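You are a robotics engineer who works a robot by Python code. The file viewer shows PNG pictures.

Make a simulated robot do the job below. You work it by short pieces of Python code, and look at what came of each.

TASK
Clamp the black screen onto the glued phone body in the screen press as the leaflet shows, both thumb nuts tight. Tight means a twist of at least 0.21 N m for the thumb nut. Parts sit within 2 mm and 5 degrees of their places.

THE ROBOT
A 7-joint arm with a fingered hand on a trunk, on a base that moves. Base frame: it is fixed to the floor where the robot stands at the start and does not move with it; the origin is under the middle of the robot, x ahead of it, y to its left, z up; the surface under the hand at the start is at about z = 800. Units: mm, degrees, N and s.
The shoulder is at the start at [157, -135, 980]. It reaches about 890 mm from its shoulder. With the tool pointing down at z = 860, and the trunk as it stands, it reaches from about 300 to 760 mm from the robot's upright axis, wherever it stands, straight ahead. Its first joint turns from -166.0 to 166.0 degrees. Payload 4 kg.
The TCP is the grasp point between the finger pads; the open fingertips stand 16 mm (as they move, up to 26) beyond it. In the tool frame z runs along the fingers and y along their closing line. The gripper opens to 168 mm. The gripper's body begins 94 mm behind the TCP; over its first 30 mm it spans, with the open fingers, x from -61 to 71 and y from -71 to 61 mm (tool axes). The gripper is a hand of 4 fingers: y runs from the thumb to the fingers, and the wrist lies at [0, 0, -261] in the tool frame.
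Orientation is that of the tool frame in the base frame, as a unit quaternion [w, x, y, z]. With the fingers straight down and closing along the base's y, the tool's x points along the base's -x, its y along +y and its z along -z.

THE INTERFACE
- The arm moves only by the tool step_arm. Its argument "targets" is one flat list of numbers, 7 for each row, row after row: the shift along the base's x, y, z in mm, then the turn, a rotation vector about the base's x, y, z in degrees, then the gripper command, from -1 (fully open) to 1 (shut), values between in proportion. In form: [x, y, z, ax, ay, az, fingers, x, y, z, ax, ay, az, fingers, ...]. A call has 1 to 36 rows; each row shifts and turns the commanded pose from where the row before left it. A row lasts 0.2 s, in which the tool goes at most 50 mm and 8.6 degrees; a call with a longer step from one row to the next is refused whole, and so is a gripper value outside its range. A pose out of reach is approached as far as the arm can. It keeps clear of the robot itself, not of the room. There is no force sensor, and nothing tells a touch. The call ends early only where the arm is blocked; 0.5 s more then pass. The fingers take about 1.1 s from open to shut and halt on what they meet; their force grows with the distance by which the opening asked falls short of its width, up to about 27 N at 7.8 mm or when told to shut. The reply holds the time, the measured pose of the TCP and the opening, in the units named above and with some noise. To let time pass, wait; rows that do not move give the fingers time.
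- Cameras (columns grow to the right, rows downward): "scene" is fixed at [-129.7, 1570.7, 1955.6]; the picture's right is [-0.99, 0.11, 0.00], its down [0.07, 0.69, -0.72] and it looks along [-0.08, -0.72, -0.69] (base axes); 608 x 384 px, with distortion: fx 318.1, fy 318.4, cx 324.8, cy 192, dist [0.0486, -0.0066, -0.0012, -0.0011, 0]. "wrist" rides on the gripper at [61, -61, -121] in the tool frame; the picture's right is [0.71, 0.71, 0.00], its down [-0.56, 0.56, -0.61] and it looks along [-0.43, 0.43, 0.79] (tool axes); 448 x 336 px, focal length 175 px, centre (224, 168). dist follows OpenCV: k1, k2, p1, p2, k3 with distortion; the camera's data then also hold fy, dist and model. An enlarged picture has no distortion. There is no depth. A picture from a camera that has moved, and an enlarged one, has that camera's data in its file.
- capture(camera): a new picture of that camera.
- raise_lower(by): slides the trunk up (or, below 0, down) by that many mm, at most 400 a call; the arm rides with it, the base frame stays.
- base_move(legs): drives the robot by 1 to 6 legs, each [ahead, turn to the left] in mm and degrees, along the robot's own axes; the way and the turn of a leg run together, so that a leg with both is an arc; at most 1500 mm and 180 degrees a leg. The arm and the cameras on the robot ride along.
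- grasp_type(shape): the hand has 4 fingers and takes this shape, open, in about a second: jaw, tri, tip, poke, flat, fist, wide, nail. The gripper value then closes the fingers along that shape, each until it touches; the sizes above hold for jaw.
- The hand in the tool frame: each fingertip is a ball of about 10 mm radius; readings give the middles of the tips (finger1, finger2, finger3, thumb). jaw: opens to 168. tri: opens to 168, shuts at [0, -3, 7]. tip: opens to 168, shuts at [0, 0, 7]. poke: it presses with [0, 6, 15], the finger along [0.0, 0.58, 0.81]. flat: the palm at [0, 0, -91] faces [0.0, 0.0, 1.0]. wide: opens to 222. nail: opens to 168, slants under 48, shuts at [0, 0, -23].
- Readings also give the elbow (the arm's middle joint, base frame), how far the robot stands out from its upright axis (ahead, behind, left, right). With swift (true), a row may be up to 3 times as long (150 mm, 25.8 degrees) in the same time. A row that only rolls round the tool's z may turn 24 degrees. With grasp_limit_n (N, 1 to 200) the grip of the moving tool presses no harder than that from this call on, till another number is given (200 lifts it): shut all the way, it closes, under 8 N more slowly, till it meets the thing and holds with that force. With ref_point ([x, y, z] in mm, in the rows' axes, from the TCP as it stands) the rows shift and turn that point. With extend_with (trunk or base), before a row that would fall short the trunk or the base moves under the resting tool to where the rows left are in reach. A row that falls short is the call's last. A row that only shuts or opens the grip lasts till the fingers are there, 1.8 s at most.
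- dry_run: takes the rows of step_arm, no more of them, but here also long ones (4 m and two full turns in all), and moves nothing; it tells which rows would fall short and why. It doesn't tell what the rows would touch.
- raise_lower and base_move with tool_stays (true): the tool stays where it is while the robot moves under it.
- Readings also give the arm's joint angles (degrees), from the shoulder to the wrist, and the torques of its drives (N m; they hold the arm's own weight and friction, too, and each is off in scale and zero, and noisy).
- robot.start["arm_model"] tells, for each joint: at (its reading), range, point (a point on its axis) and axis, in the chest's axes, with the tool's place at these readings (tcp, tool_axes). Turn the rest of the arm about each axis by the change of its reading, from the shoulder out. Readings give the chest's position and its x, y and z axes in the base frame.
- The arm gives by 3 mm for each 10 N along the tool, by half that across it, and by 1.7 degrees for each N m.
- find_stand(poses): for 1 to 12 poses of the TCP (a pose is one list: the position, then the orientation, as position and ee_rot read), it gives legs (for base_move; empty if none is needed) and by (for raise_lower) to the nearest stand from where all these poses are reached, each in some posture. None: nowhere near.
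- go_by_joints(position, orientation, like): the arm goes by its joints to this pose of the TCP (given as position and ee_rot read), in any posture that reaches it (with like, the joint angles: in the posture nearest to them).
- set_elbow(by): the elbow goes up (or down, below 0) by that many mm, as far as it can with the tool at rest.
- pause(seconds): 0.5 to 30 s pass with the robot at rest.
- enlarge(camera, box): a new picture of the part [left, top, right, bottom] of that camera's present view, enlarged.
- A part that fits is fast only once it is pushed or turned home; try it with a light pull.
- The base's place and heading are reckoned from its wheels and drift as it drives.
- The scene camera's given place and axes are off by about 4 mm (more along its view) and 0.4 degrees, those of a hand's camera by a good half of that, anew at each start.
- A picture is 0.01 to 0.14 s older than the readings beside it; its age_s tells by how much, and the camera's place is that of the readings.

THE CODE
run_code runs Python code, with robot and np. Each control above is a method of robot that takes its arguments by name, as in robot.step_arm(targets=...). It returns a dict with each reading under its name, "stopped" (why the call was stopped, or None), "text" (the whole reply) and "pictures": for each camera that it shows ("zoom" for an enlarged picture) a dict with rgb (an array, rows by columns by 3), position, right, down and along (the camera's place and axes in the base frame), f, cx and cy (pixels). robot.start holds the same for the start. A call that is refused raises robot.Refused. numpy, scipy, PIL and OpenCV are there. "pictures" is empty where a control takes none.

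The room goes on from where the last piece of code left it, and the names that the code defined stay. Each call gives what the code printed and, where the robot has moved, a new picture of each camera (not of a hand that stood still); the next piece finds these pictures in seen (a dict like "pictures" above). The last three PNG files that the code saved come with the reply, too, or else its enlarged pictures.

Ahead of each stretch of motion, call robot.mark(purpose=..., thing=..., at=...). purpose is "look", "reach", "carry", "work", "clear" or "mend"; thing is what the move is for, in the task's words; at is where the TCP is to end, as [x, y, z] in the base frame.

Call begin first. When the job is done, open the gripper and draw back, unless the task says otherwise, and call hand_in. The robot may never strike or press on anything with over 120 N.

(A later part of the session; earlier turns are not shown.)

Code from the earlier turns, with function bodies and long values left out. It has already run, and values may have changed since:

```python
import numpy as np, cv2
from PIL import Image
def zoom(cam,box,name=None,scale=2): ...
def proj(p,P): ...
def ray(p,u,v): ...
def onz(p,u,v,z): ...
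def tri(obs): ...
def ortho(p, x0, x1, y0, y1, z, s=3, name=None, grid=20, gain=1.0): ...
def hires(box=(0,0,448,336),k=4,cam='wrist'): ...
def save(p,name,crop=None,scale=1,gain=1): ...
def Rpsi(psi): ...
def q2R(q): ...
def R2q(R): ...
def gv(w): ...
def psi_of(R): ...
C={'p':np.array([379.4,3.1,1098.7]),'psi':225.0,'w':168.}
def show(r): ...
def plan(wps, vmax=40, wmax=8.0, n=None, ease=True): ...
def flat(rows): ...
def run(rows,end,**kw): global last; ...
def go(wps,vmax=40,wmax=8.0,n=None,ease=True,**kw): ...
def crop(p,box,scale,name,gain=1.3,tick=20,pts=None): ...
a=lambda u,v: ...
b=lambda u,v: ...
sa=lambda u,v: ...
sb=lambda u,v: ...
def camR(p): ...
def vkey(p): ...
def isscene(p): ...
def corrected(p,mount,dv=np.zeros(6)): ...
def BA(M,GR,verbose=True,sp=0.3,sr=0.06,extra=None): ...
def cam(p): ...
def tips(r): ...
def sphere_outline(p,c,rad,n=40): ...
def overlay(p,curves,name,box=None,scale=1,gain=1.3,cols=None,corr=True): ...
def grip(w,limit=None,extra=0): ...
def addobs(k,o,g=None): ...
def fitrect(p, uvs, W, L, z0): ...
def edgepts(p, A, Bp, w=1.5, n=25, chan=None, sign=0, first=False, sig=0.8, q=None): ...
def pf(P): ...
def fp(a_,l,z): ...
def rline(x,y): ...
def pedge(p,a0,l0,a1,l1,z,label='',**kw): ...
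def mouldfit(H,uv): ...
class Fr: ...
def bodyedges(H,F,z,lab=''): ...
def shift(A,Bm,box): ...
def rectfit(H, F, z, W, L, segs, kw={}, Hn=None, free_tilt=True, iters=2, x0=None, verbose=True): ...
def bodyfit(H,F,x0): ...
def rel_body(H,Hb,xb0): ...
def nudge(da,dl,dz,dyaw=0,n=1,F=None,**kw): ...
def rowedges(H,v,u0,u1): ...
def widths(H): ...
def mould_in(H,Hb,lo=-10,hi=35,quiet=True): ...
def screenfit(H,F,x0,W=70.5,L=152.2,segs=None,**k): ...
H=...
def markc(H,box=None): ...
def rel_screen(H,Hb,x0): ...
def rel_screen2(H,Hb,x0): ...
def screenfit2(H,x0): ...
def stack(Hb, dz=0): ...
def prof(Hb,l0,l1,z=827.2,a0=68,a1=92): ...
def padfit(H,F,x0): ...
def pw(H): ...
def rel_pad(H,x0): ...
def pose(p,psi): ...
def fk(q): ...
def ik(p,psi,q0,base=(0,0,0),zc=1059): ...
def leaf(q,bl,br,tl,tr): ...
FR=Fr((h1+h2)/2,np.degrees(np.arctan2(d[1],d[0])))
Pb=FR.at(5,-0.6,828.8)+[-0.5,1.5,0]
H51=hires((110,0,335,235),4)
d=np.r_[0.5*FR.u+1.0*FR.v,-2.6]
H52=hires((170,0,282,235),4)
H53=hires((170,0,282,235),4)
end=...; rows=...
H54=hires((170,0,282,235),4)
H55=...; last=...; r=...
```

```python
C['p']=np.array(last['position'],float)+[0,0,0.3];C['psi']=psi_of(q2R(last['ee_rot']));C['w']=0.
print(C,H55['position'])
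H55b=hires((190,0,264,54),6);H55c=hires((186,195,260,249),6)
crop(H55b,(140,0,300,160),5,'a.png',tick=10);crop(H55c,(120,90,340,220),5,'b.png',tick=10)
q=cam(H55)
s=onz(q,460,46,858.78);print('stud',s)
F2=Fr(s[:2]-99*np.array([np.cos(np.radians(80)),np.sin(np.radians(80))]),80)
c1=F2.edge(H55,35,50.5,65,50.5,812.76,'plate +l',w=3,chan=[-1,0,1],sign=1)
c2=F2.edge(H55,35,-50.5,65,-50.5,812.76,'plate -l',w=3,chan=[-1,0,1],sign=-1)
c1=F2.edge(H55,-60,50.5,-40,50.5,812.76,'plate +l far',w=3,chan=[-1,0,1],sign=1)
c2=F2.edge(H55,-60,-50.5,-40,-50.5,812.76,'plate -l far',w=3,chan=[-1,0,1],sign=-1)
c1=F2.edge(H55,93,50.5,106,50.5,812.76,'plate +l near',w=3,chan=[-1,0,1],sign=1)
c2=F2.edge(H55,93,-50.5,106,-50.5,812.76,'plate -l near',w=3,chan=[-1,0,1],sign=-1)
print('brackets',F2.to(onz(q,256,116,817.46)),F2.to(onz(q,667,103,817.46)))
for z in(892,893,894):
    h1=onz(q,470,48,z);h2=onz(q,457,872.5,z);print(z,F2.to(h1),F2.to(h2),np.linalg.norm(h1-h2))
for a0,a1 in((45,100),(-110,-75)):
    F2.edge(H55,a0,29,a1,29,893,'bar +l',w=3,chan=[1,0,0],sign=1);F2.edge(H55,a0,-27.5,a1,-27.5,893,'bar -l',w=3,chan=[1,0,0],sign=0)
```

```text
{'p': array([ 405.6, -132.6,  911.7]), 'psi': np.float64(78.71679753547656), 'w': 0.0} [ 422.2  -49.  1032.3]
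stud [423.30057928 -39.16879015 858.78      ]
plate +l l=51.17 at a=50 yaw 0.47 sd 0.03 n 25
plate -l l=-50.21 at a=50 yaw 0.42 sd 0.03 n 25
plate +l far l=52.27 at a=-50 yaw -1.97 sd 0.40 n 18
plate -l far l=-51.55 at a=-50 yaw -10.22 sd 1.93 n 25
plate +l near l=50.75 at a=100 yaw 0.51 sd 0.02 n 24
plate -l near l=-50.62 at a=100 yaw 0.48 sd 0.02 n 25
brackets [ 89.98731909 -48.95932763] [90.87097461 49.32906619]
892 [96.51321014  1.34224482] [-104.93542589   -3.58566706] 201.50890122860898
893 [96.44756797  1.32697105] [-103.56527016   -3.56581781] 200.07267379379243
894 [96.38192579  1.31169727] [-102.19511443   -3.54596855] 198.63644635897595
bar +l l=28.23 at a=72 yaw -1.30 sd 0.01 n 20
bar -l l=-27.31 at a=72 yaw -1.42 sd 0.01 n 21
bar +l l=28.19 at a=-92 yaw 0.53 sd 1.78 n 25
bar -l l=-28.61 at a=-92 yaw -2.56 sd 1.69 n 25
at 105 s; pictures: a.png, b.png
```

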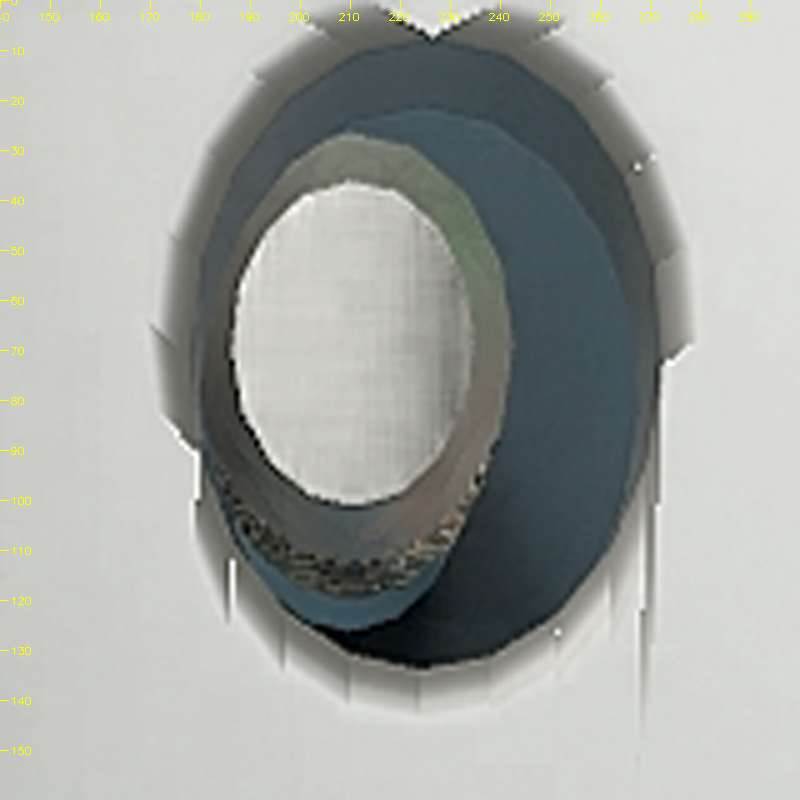

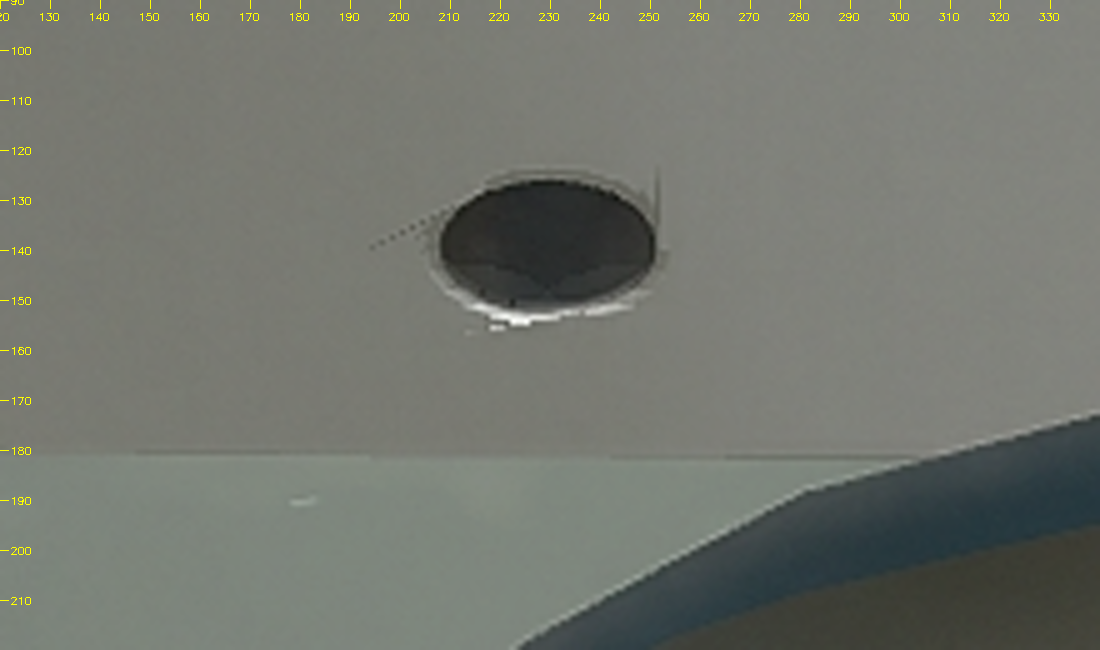

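```python
FP=Fr(s[:2]-98.9*np.array([np.cos(np.radians(80.47)),np.sin(np.radians(80.47))]),80.47)
print(FP.c)
robot.mark(purpose='carry',thing='press bar',at=[407.7,-130.4,858.5])
r=nudge(2.5,1.7,-21.5,1.95,n=4)
H56=hires((110,0,335,235),4);H56b=hires((190,0,264,54),6);H56c=hires((186,195,260,249),6)
save(H56,'c.png',gain=1.3)
crop(H56b,(140,0,300,160),5,'a.png',tick=10);crop(H56c,(120,90,340,220),5,'b.png',tick=10)
```

```text
[ 406.92629957 -136.70387596]
t 105.9 pos [406.7, -130.1, 888.0] psi 80.53 zaxis [-0.0012  0.0038 -1.    ] w 33.4 stopped None
  tips [[24.2, 0.7, 4.8], [0.3, 24.2, 6.0], [-24.6, 0.1, 4.4], [-0.2, -24.3, 5.4]] 
  q [56.0, -58.2, -2.3, 136.4, -0.2, 45.9, 55.4] tau [0.36, 0.28, -8.7, -6.16, 0.0, 0.0, 0.03] chest [2.5, 7.1, 1059.9]
  cmd [ 407.69 -130.42  890.2 ] 80.67 0.0 rows 4
at 106 s; pictures: scene, wrist, c.png, a.png, b.png
```

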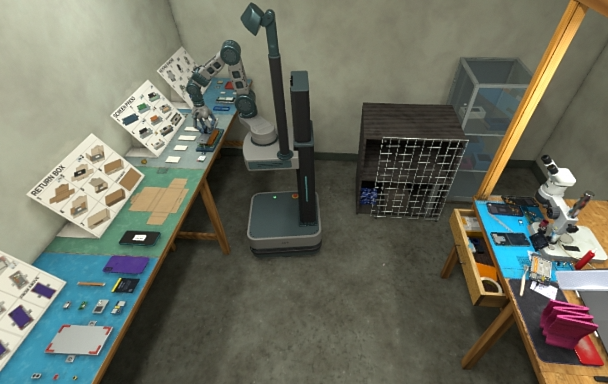

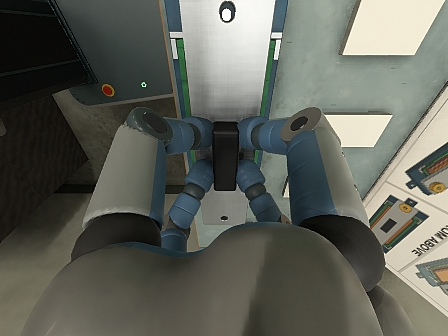

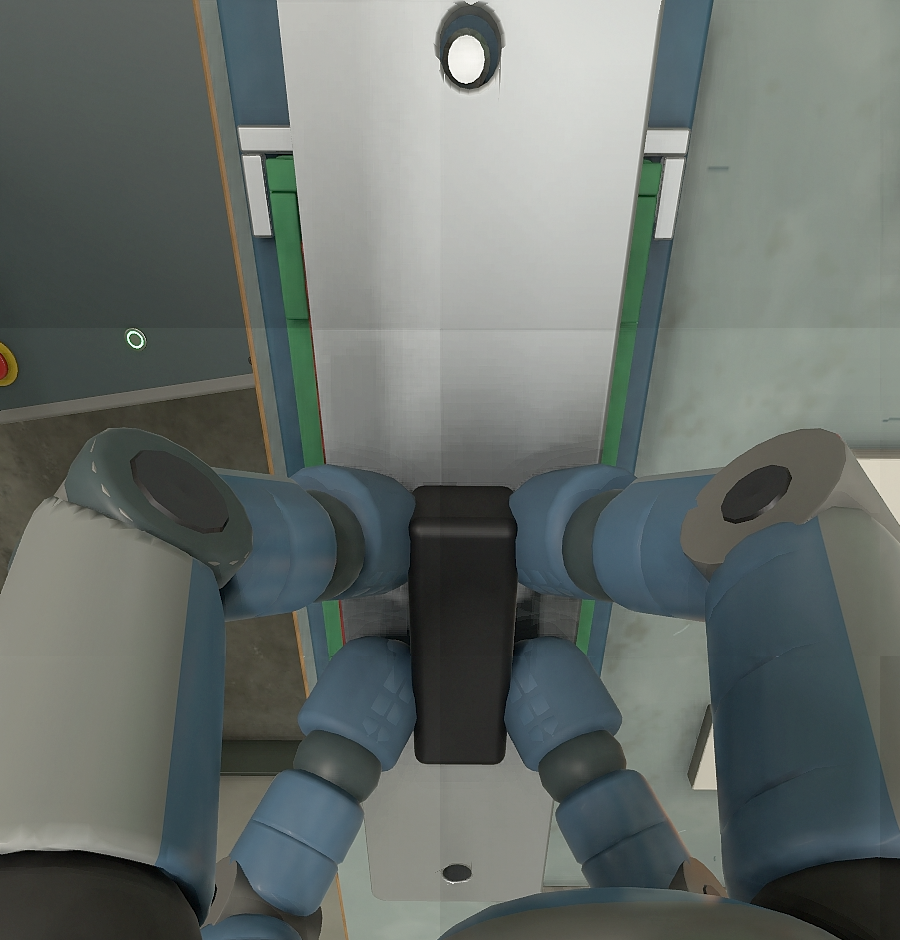

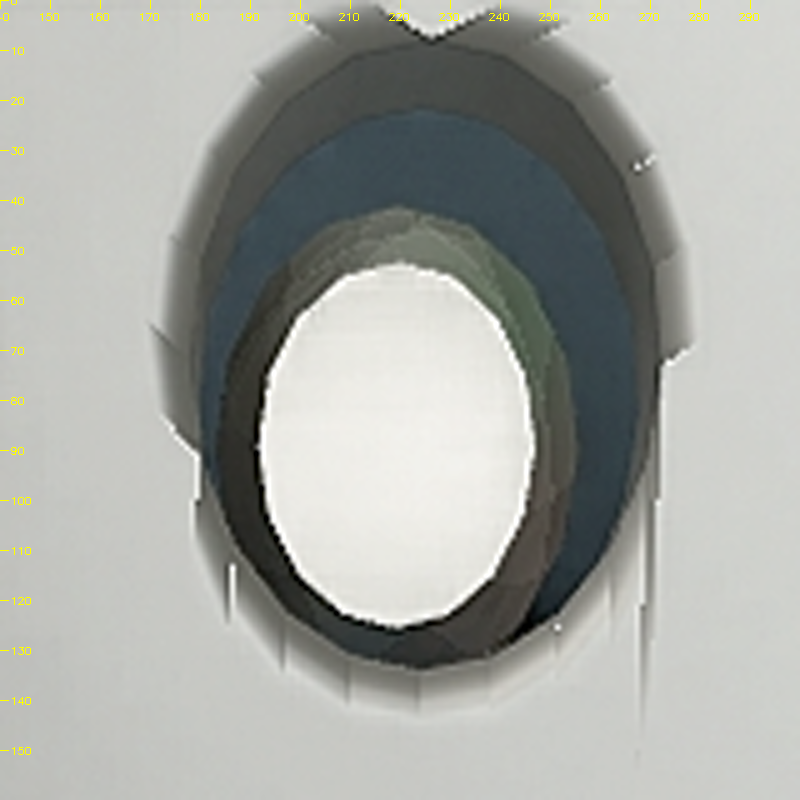

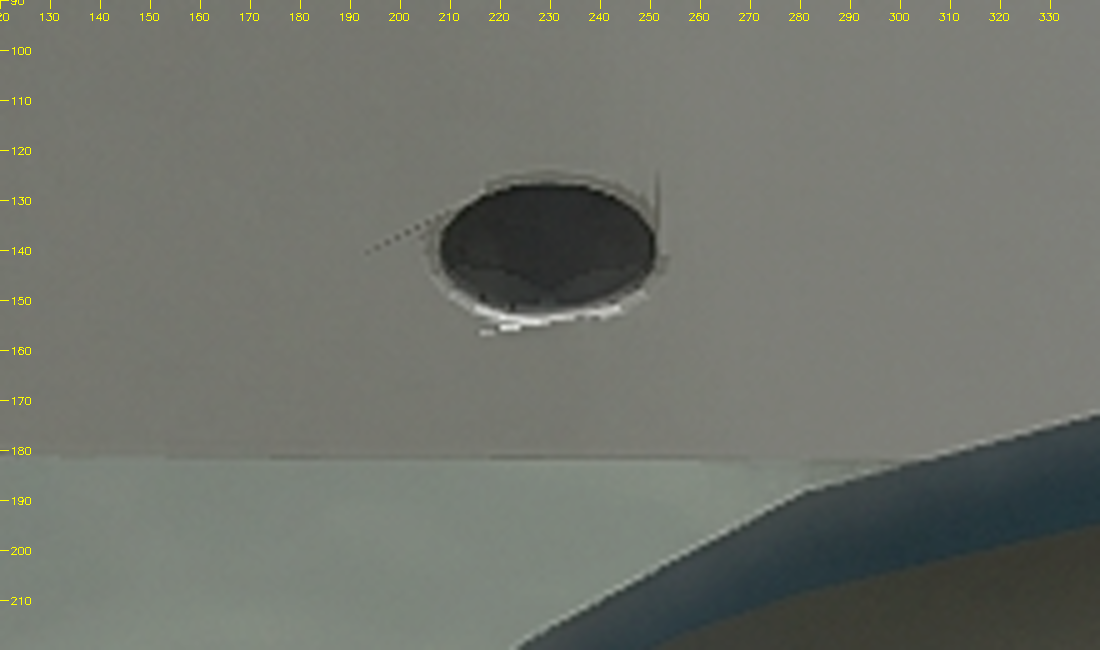

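```python
import inspect
print(C)
r=robot.capture(camera='wrist')
print(r['text'])
from PIL import Image
Image.fromarray(r['pictures']['wrist']['rgb']).resize((1344,1008),Image.LANCZOS).save('w57.png')
```

```text
{'p': array([ 407.69044838, -130.41596118,  890.2       ]), 'psi': 80.66679753547656, 'w': 0.0}
taken
at 106 s; pictures: w57.png
```

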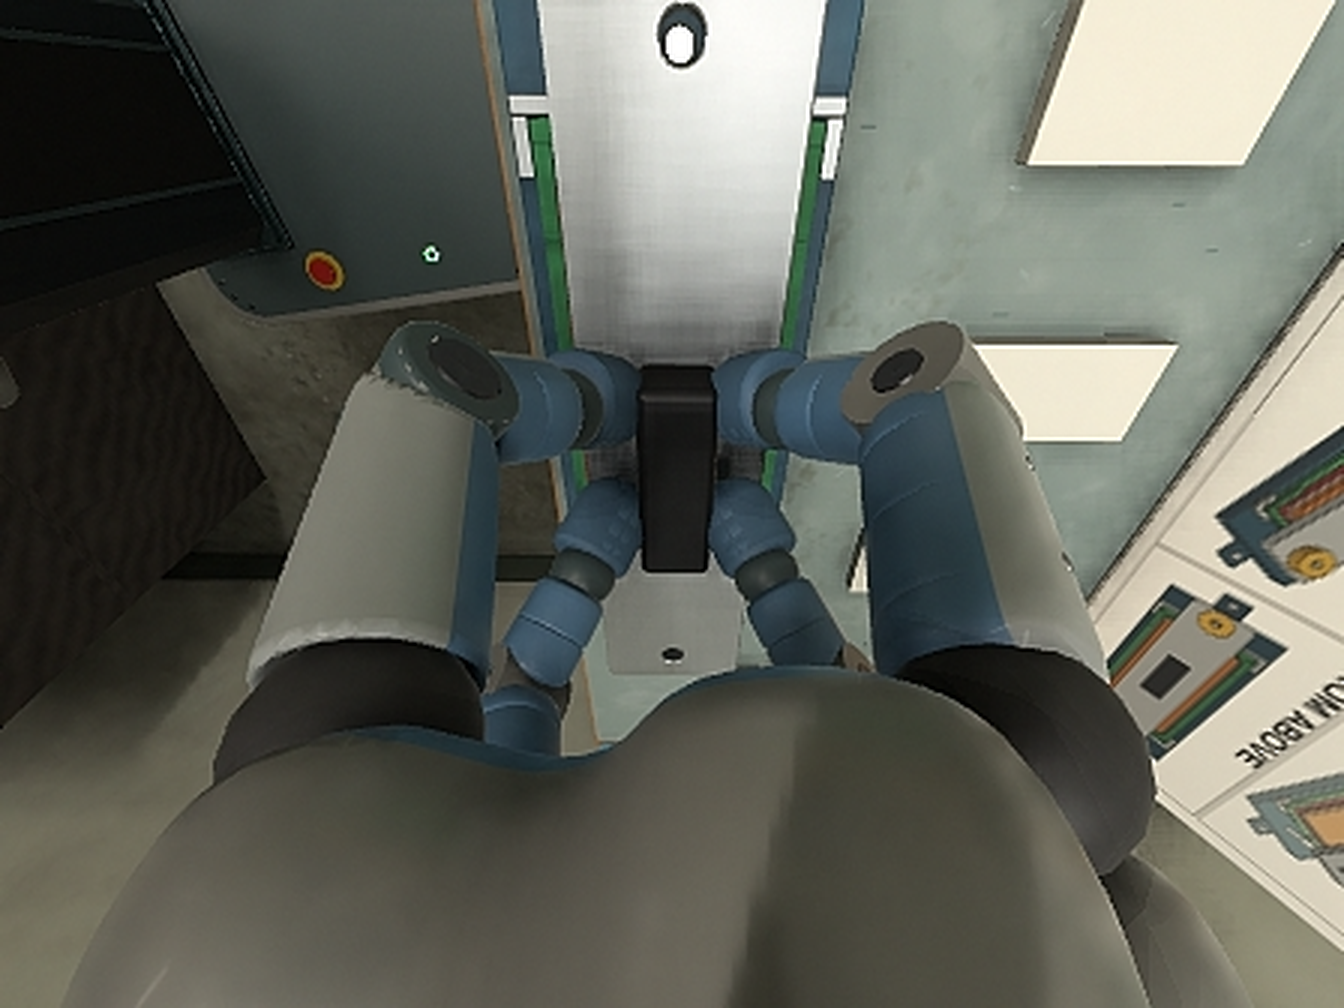

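```python
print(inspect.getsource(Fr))
H=hires((150,0,300,235),5)
Image.fromarray(H['rgb']).save('H57.png')
print(H['sd'], H['position'])
```

```text
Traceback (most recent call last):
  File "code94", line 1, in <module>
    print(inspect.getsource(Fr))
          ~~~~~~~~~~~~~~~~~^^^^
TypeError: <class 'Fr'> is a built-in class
at 106 s; pictures: none, as the robot has not moved
```

```python
H=hires((150,0,300,235),5)
Image.fromarray(H['rgb']).save('H57.png')
print(H['sd'], H['position'])
```

```text
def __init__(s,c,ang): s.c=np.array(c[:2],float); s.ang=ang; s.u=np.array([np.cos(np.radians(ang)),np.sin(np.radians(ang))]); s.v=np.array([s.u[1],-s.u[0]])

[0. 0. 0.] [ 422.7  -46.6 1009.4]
at 106 s; pictures: H57.png
```

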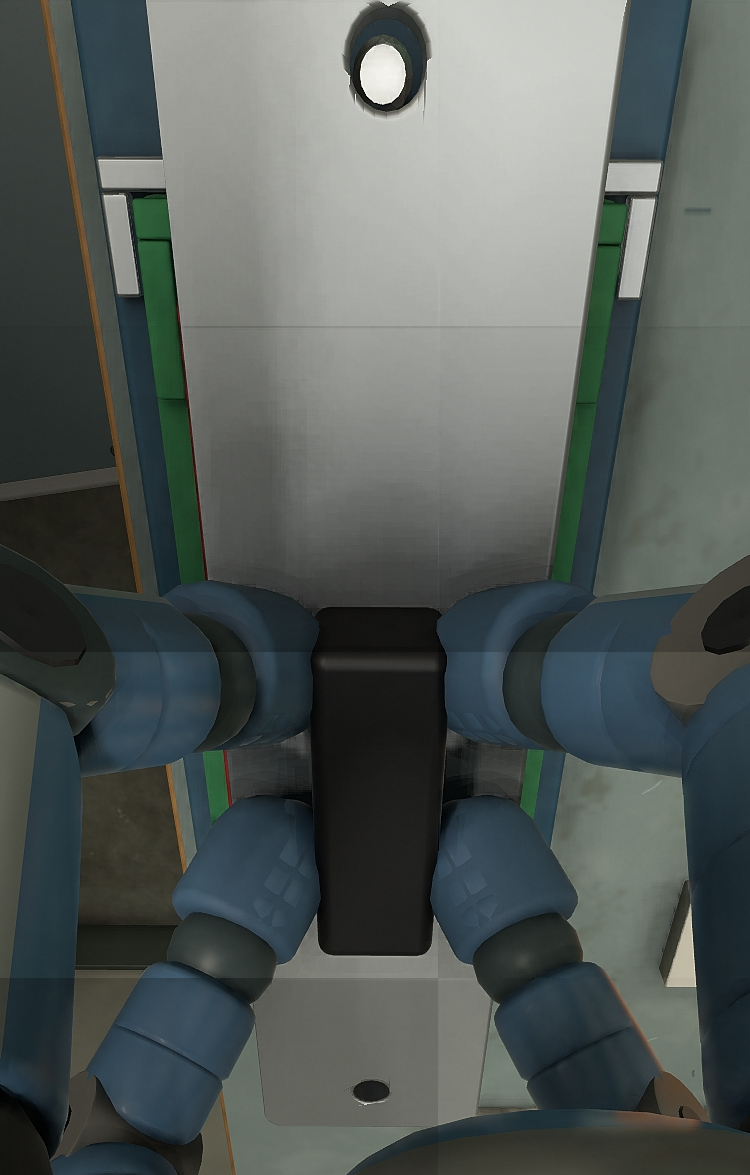

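```python
print(FP.to(cam(H)['position']))
for nm,(u,v),z in [('stud',(382.5,73.5),858.8),('hole top',(387,58),868.5),('hole bot',(384.5,72),861),('far hole',(371,1091),870.5),('block near',(379,655),888.5),('block far',(375,955),889.5)]:
    print(nm,np.round(FP.to(onz(cam(H),u,v,z)),2))
FP.ortho(H,-130,115,-70,70,812.8,4,'o1.png')
FP.ortho(H,-130,115,-70,70,869.5,4,'o2.png')
```

```text
[89.61738104 -0.74561305]
stud [98.48  0.61]
hole top [99.32  1.04]
hole bot [98.5   0.84]
far hole [-100.23    0.51]
block near [30.93  0.81]
block far [-31.54   0.82]
at 106 s; pictures: o1.png, o2.png
```

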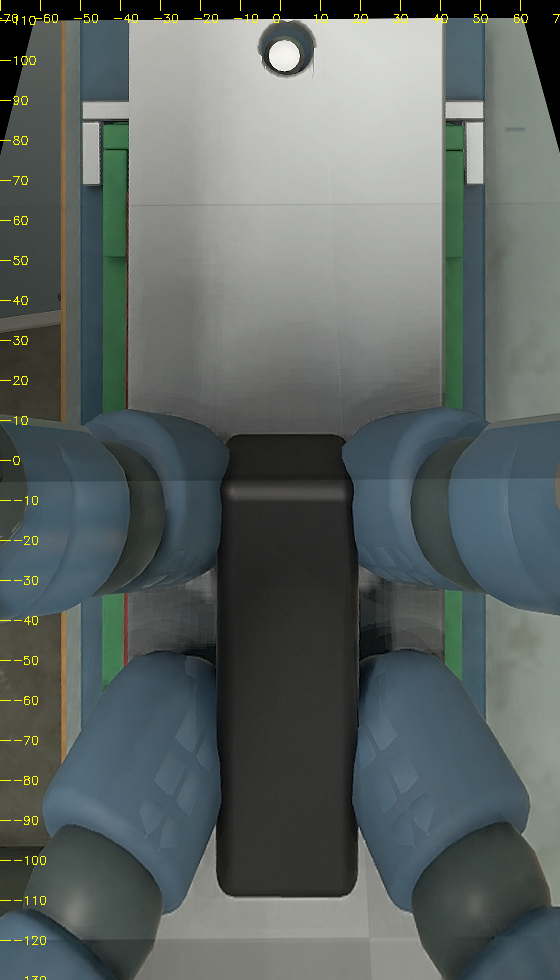

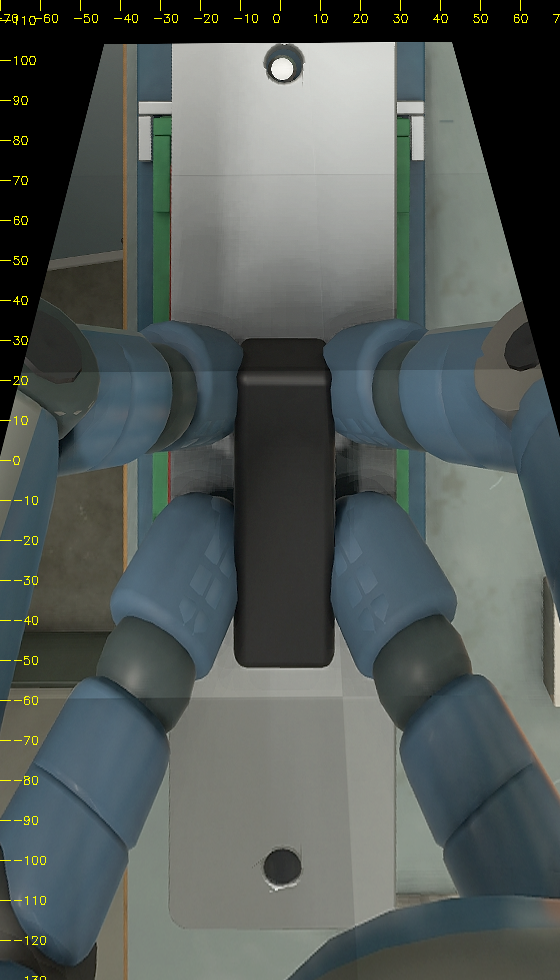

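```python
robot.mark(purpose='carry',thing='press bar',at=[407.3,-131.0,859.0])
r=nudge(-0.6,-0.25,-9,0,n=3)
H=hires((180,0,270,60),5); Image.fromarray(H['rgb']).resize((900,600),Image.LANCZOS).save('H58a.png')
H2=hires((180,180,270,240),5); Image.fromarray(H2['rgb']).resize((900,600),Image.LANCZOS).save('H58b.png')
```

```text
t 107.0 pos [406.5, -130.5, 880.9] psi 80.53 zaxis [-0.0006  0.0019 -1.    ] w 33.4 stopped None
  tips [[24.2, 0.7, 4.8], [0.3, 24.2, 6.0], [-24.6, 0.1, 4.4], [-0.2, -24.3, 5.4]] 
  q [56.1, -58.0, -1.1, 137.2, -0.2, 44.0, 55.2] tau [0.23, 0.38, -8.83, -6.01, 0.03, 0.0, 0.02] chest [2.5, 7.1, 1059.9]
  cmd [ 407.34 -130.97  881.2 ] 80.67 0.0 rows 3
at 107 s; pictures: scene, wrist, H58a.png, H58b.png
```

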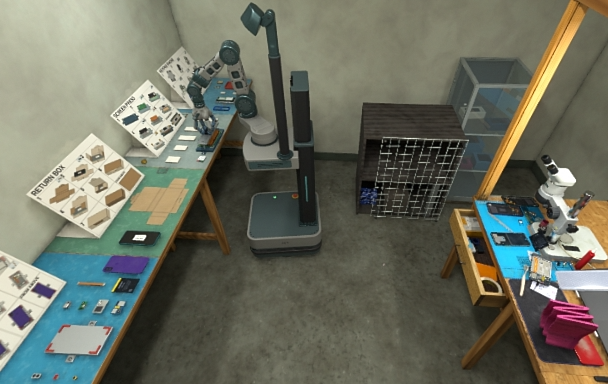

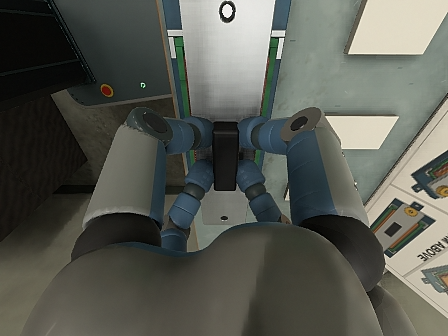

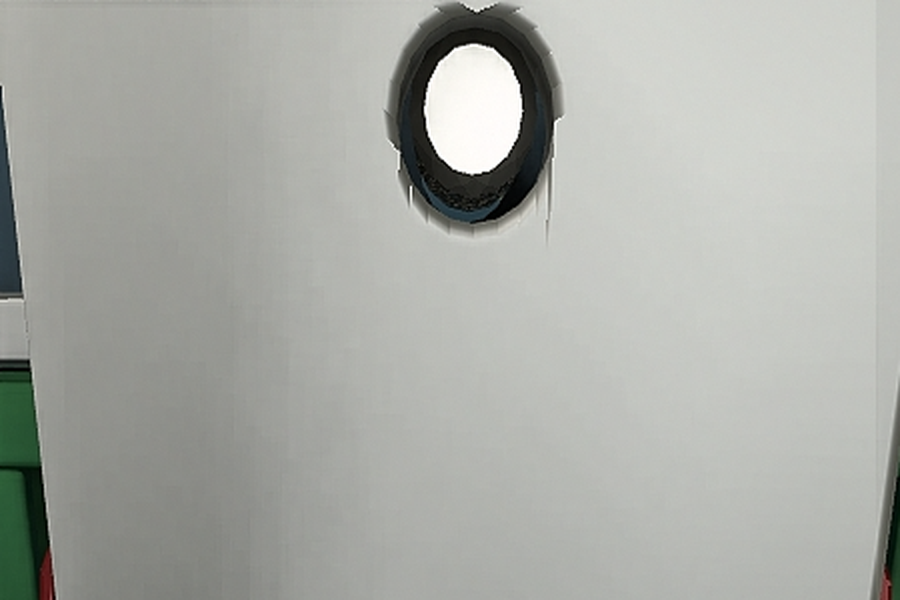

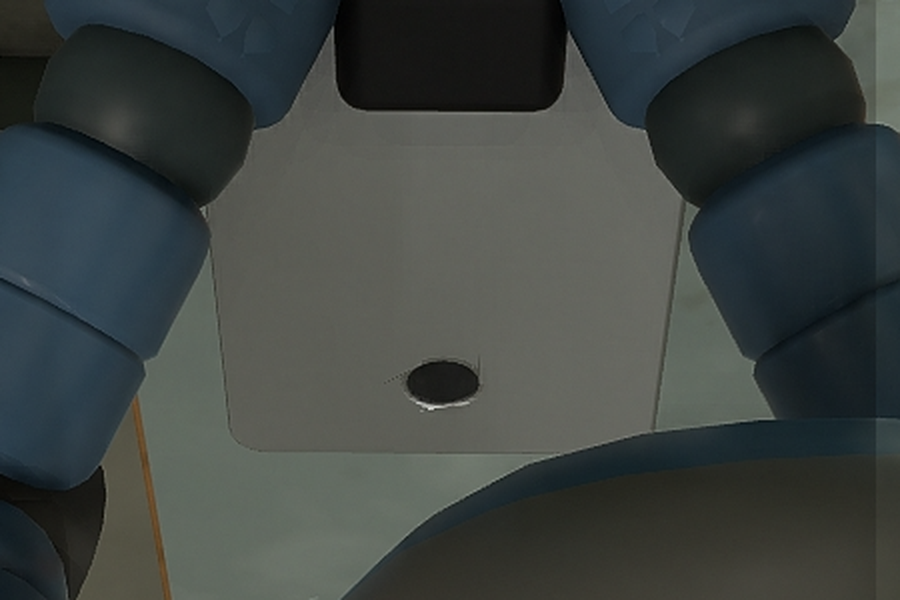

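```python
r=nudge(0,0,-21.5,0,n=5)
H=hires((180,0,270,60),5); Image.fromarray(H['rgb']).resize((900,600),Image.LANCZOS).save('H59a.png')
H2=hires((180,180,270,240),5); Image.fromarray(H2['rgb']).resize((900,600),Image.LANCZOS).save('H59b.png')
```

```text
t 108.5 pos [406.9, -131.6, 860.1] psi 80.53 zaxis [-0.0006  0.0019 -1.    ] w 33.4 stopped None
  tips [[24.2, 0.7, 4.8], [0.3, 24.2, 6.0], [-24.6, 0.1, 4.4], [-0.2, -24.3, 5.4]] 
  q [58.5, -61.3, 3.7, 137.0, -0.2, 39.3, 56.0] tau [0.3, 0.58, -9.73, -5.45, -0.06, 0.02, -0.04] chest [2.7, 7.3, 1059.9]
  cmd [ 407.34 -130.97  859.7 ] 80.67 0.0 rows 5
at 108 s; pictures: scene, wrist, H59a.png, H59b.png
```

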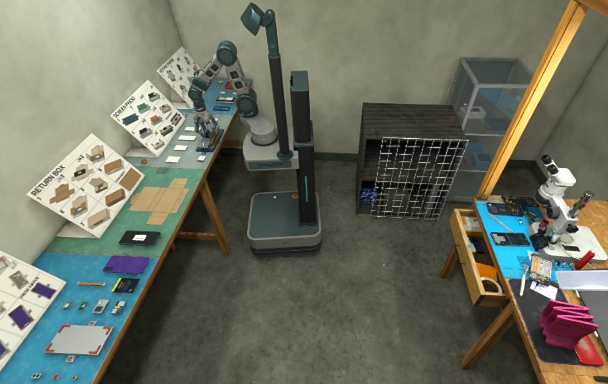

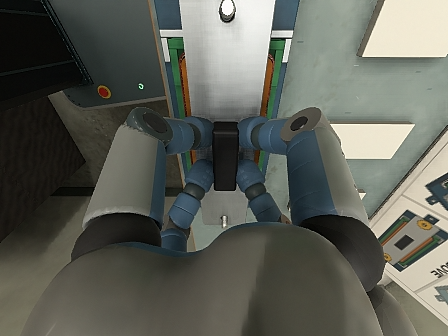

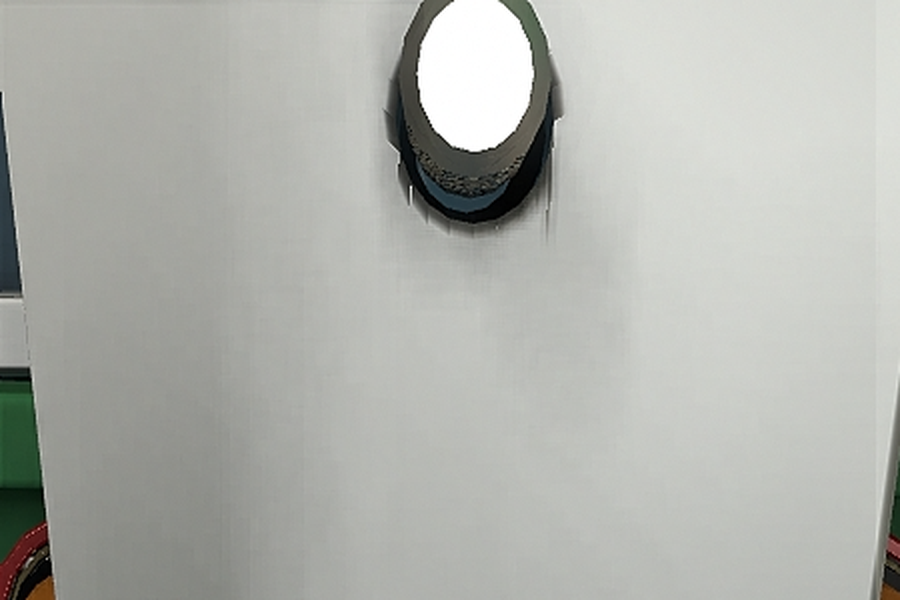

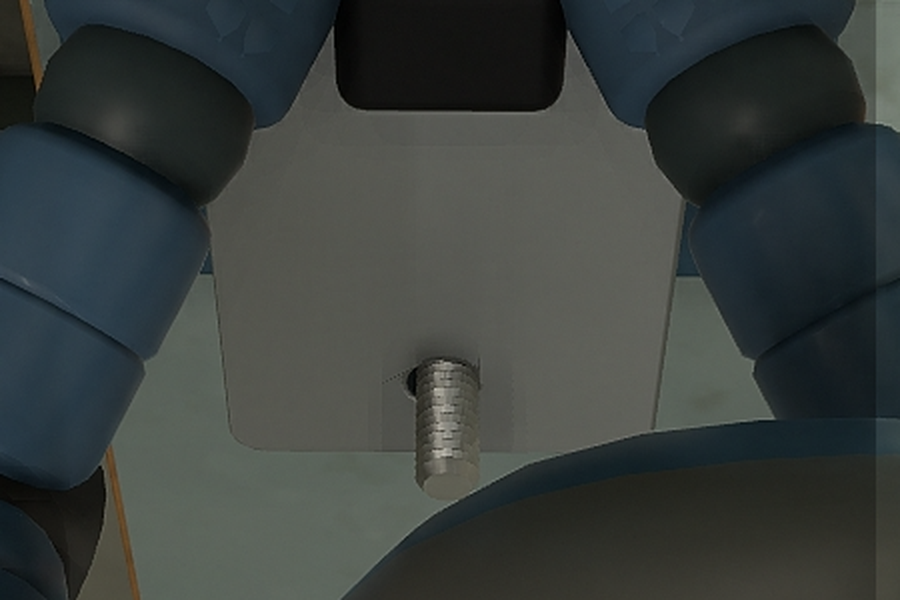

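```python
r=nudge(0,0,-2.2,0,n=1)
robot.mark(purpose='clear',thing='press bar',at=[407.3,-131.0,857.5])
rows=[[0,0,0,0,0,0,gv(w)] for w in (28,33,38,44,50)]
r=run(rows,np.r_[C['p'],C['psi'],50])
H=hires((150,0,300,235),4); Image.fromarray(H['rgb']).save('H60.png')
zA=zoom('scene',[120,140,170,180],'zA.png')
zB=zoom('scene',[175,95,215,125],'zB.png')
```

```text
t 109.2 pos [406.2, -131.1, 857.6] psi 80.53 zaxis [ 0.0007  0.0044 -1.    ] w 33.4 stopped None
  tips [[24.2, 0.7, 4.8], [0.3, 24.2, 6.0], [-24.6, 0.1, 4.4], [-0.2, -24.3, 5.4]] 
  q [58.6, -61.3, 3.7, 137.3, -0.2, 38.9, 55.9] tau [-0.2, 0.13, -7.99, -4.1, 0.09, 0.24, 0.03] chest [2.4, 7.2, 1060.0]
  cmd [ 407.34 -130.97  857.5 ] 80.67 0.0 rows 1
t 111.1 pos [406.1, -131.3, 858.1] psi 80.53 zaxis [ 0.0019  0.0006 -1.    ] w 54.8 stopped None
  tips [[35.6, 0.0, 5.6], [0.0, 35.5, 5.7], [-35.3, -0.3, 6.1], [-0.4, -35.4, 6.2]] 
  q [58.5, -61.3, 3.7, 137.2, -0.1, 39.1, 56.0] tau [-0.88, 0.12, -7.0, -4.19, -0.13, -0.21, 0.04] chest [2.1, 7.3, 1060.0]
  cmd [ 407.34 -130.97  857.5 ] 80.67 50.0 rows 5
at 111 s; pictures: scene, wrist, H60.png, zA.png, zB.png
```

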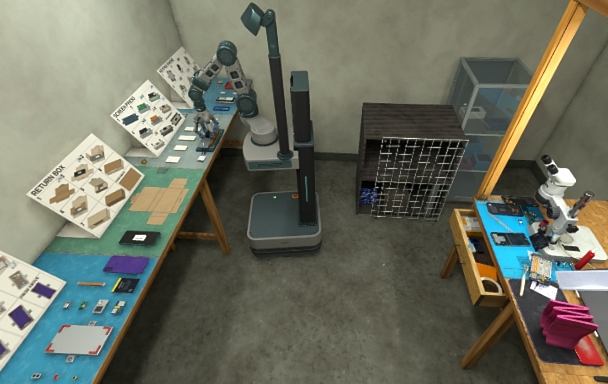

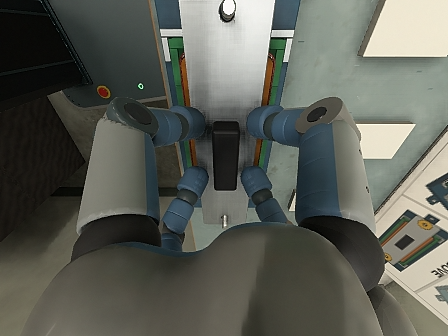

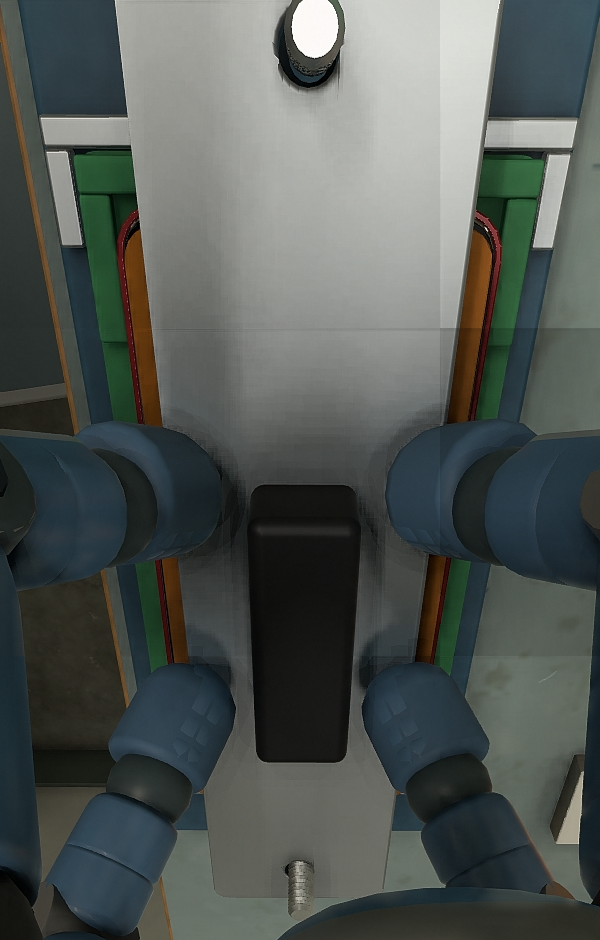

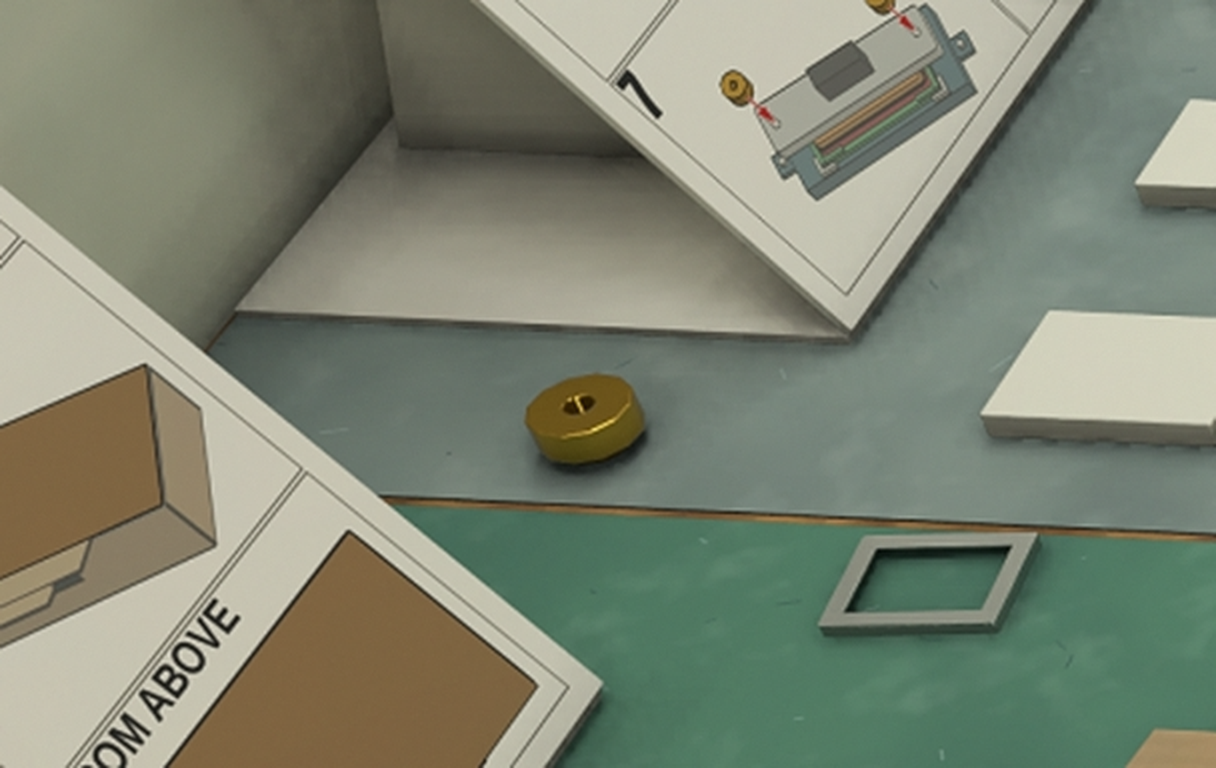

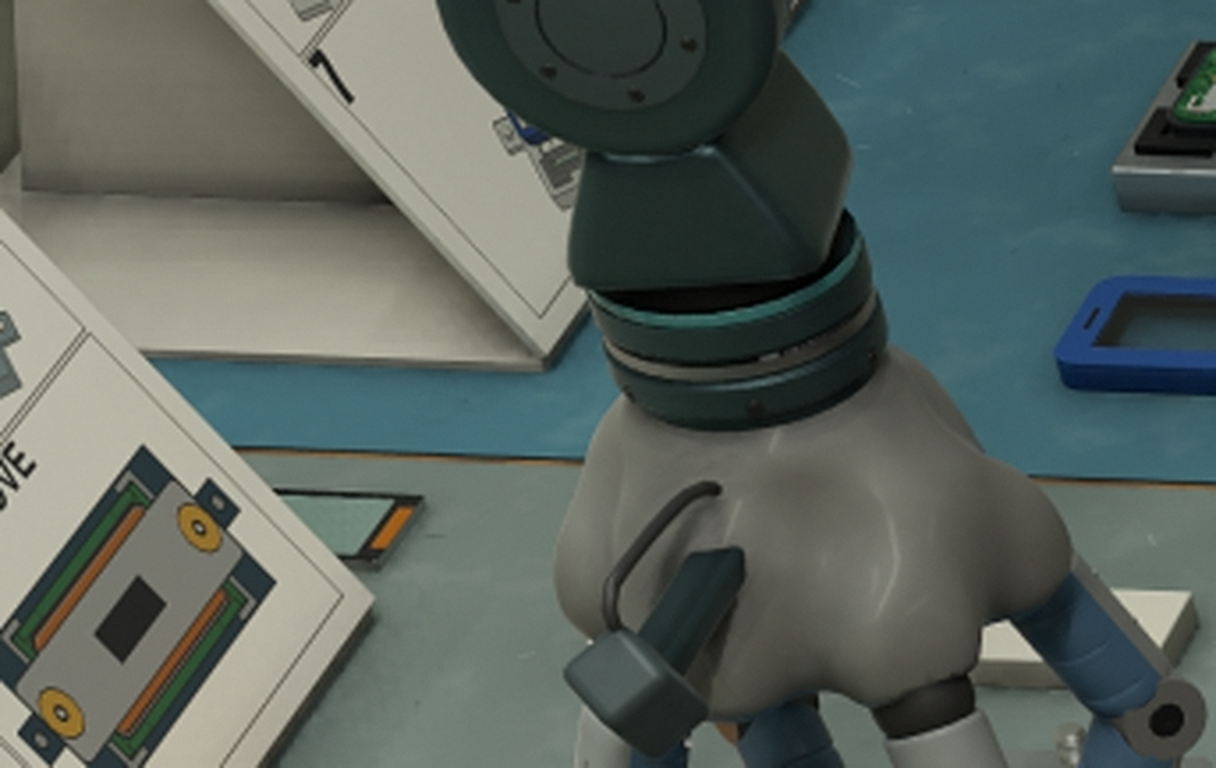

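```python
FA=Fr((738.9,54.0),80.5)
hov=FA.at(14,-60,885)
print(hov)
rows,end=plan([(np.r_[C['p'][:2],888],82,50),([470,-70,912],108,46),([600,45,905],152,46),(hov,170.5,46)],vmax=40,wmax=8)
print(len(rows)); d=robot.dry_run(targets=flat(rows)); print(d['text'][:400])
print(np.round(np.cumsum(np.array(rows)[:,:6],0)[:, [0,1,2,5]]+np.r_[C['p'],C['psi']],1))
```

```text
[682.03353039  77.71085477 885.        ]
15
every row is in reach
fingertips at the last pose, as now bent (base frame): [[661.0, 107.0, 879.0], [710.0, 98.0, 879.0], [702.0, 50.0, 879.0], [653.0, 58.0, 879.0]]
[[ 407.3 -131.   876.3   81.2]
 [ 410.  -128.3  894.8   84.1]
 [ 424.4 -114.1  903.9   90.5]
 [ 445.7  -93.2  909.7   98.8]
 [ 467.2  -72.6  912.   106.9]
 [ 485.7  -54.7  911.9  113.9]
 [ 504.3  -35.7  911.4  120.9]
 [ 523.5  -16.1  910.5  127.9]
 [ 543.7    3.2  909.3  134.9]
 [ 565.4   21.6  907.8  141.9]
 [ 588.8   38.3  905.9  148.9]
 [ 614.8   52.6  902.9  155.8]
 [ 645.4   65.3  895.5  162.8]
 [ 670.2   73.9  888.4  168.1]
 [ 682.    77.7  885.   170.5]]
at 111 s; pictures: scene, wrist
```

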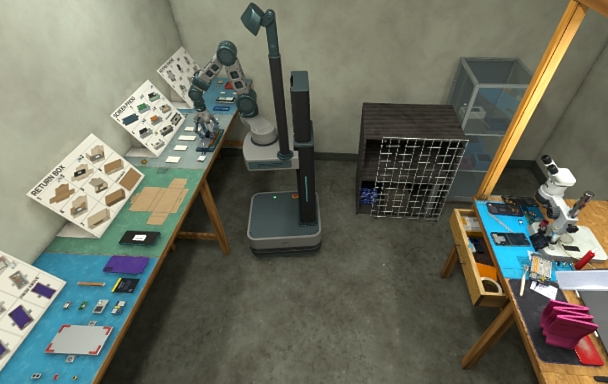

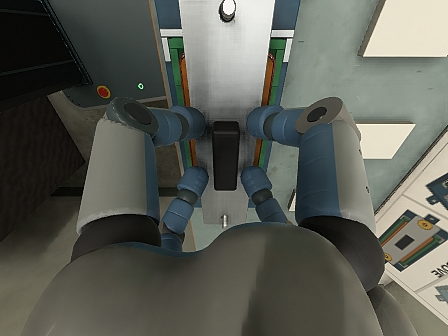

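```python
robot.mark(purpose='reach',thing='thumb nut',at=[738.9,54.0,818.5])
r=run(rows,end)
H61=hires((0,0,448,336),3); Image.fromarray(H61['rgb']).save('H61.png')
z=zoom('scene',[120,115,200,185],'z61.png')
```

```text
t 114.5 pos [681.9, 79.9, 883.8] psi 170.59 zaxis [-0.0027 -0.0053 -1.    ] w 44.5 stopped None
  tips [[32.9, 0.1, 7.4], [0.2, 33.0, 7.5], [-31.5, 0.7, 7.1], [-0.7, -33.0, 6.8]] 
  q [23.3, -41.7, 45.3, 66.6, 0.4, 68.4, -18.9] tau [0.32, -0.09, -18.4, -6.44, 0.09, 0.02, 0.07] chest [2.6, 7.3, 1059.4]
  cmd [682.03  77.71 885.  ] 170.5 46.0 rows 15
at 115 s; pictures: scene, wrist, H61.png, z61.png
```

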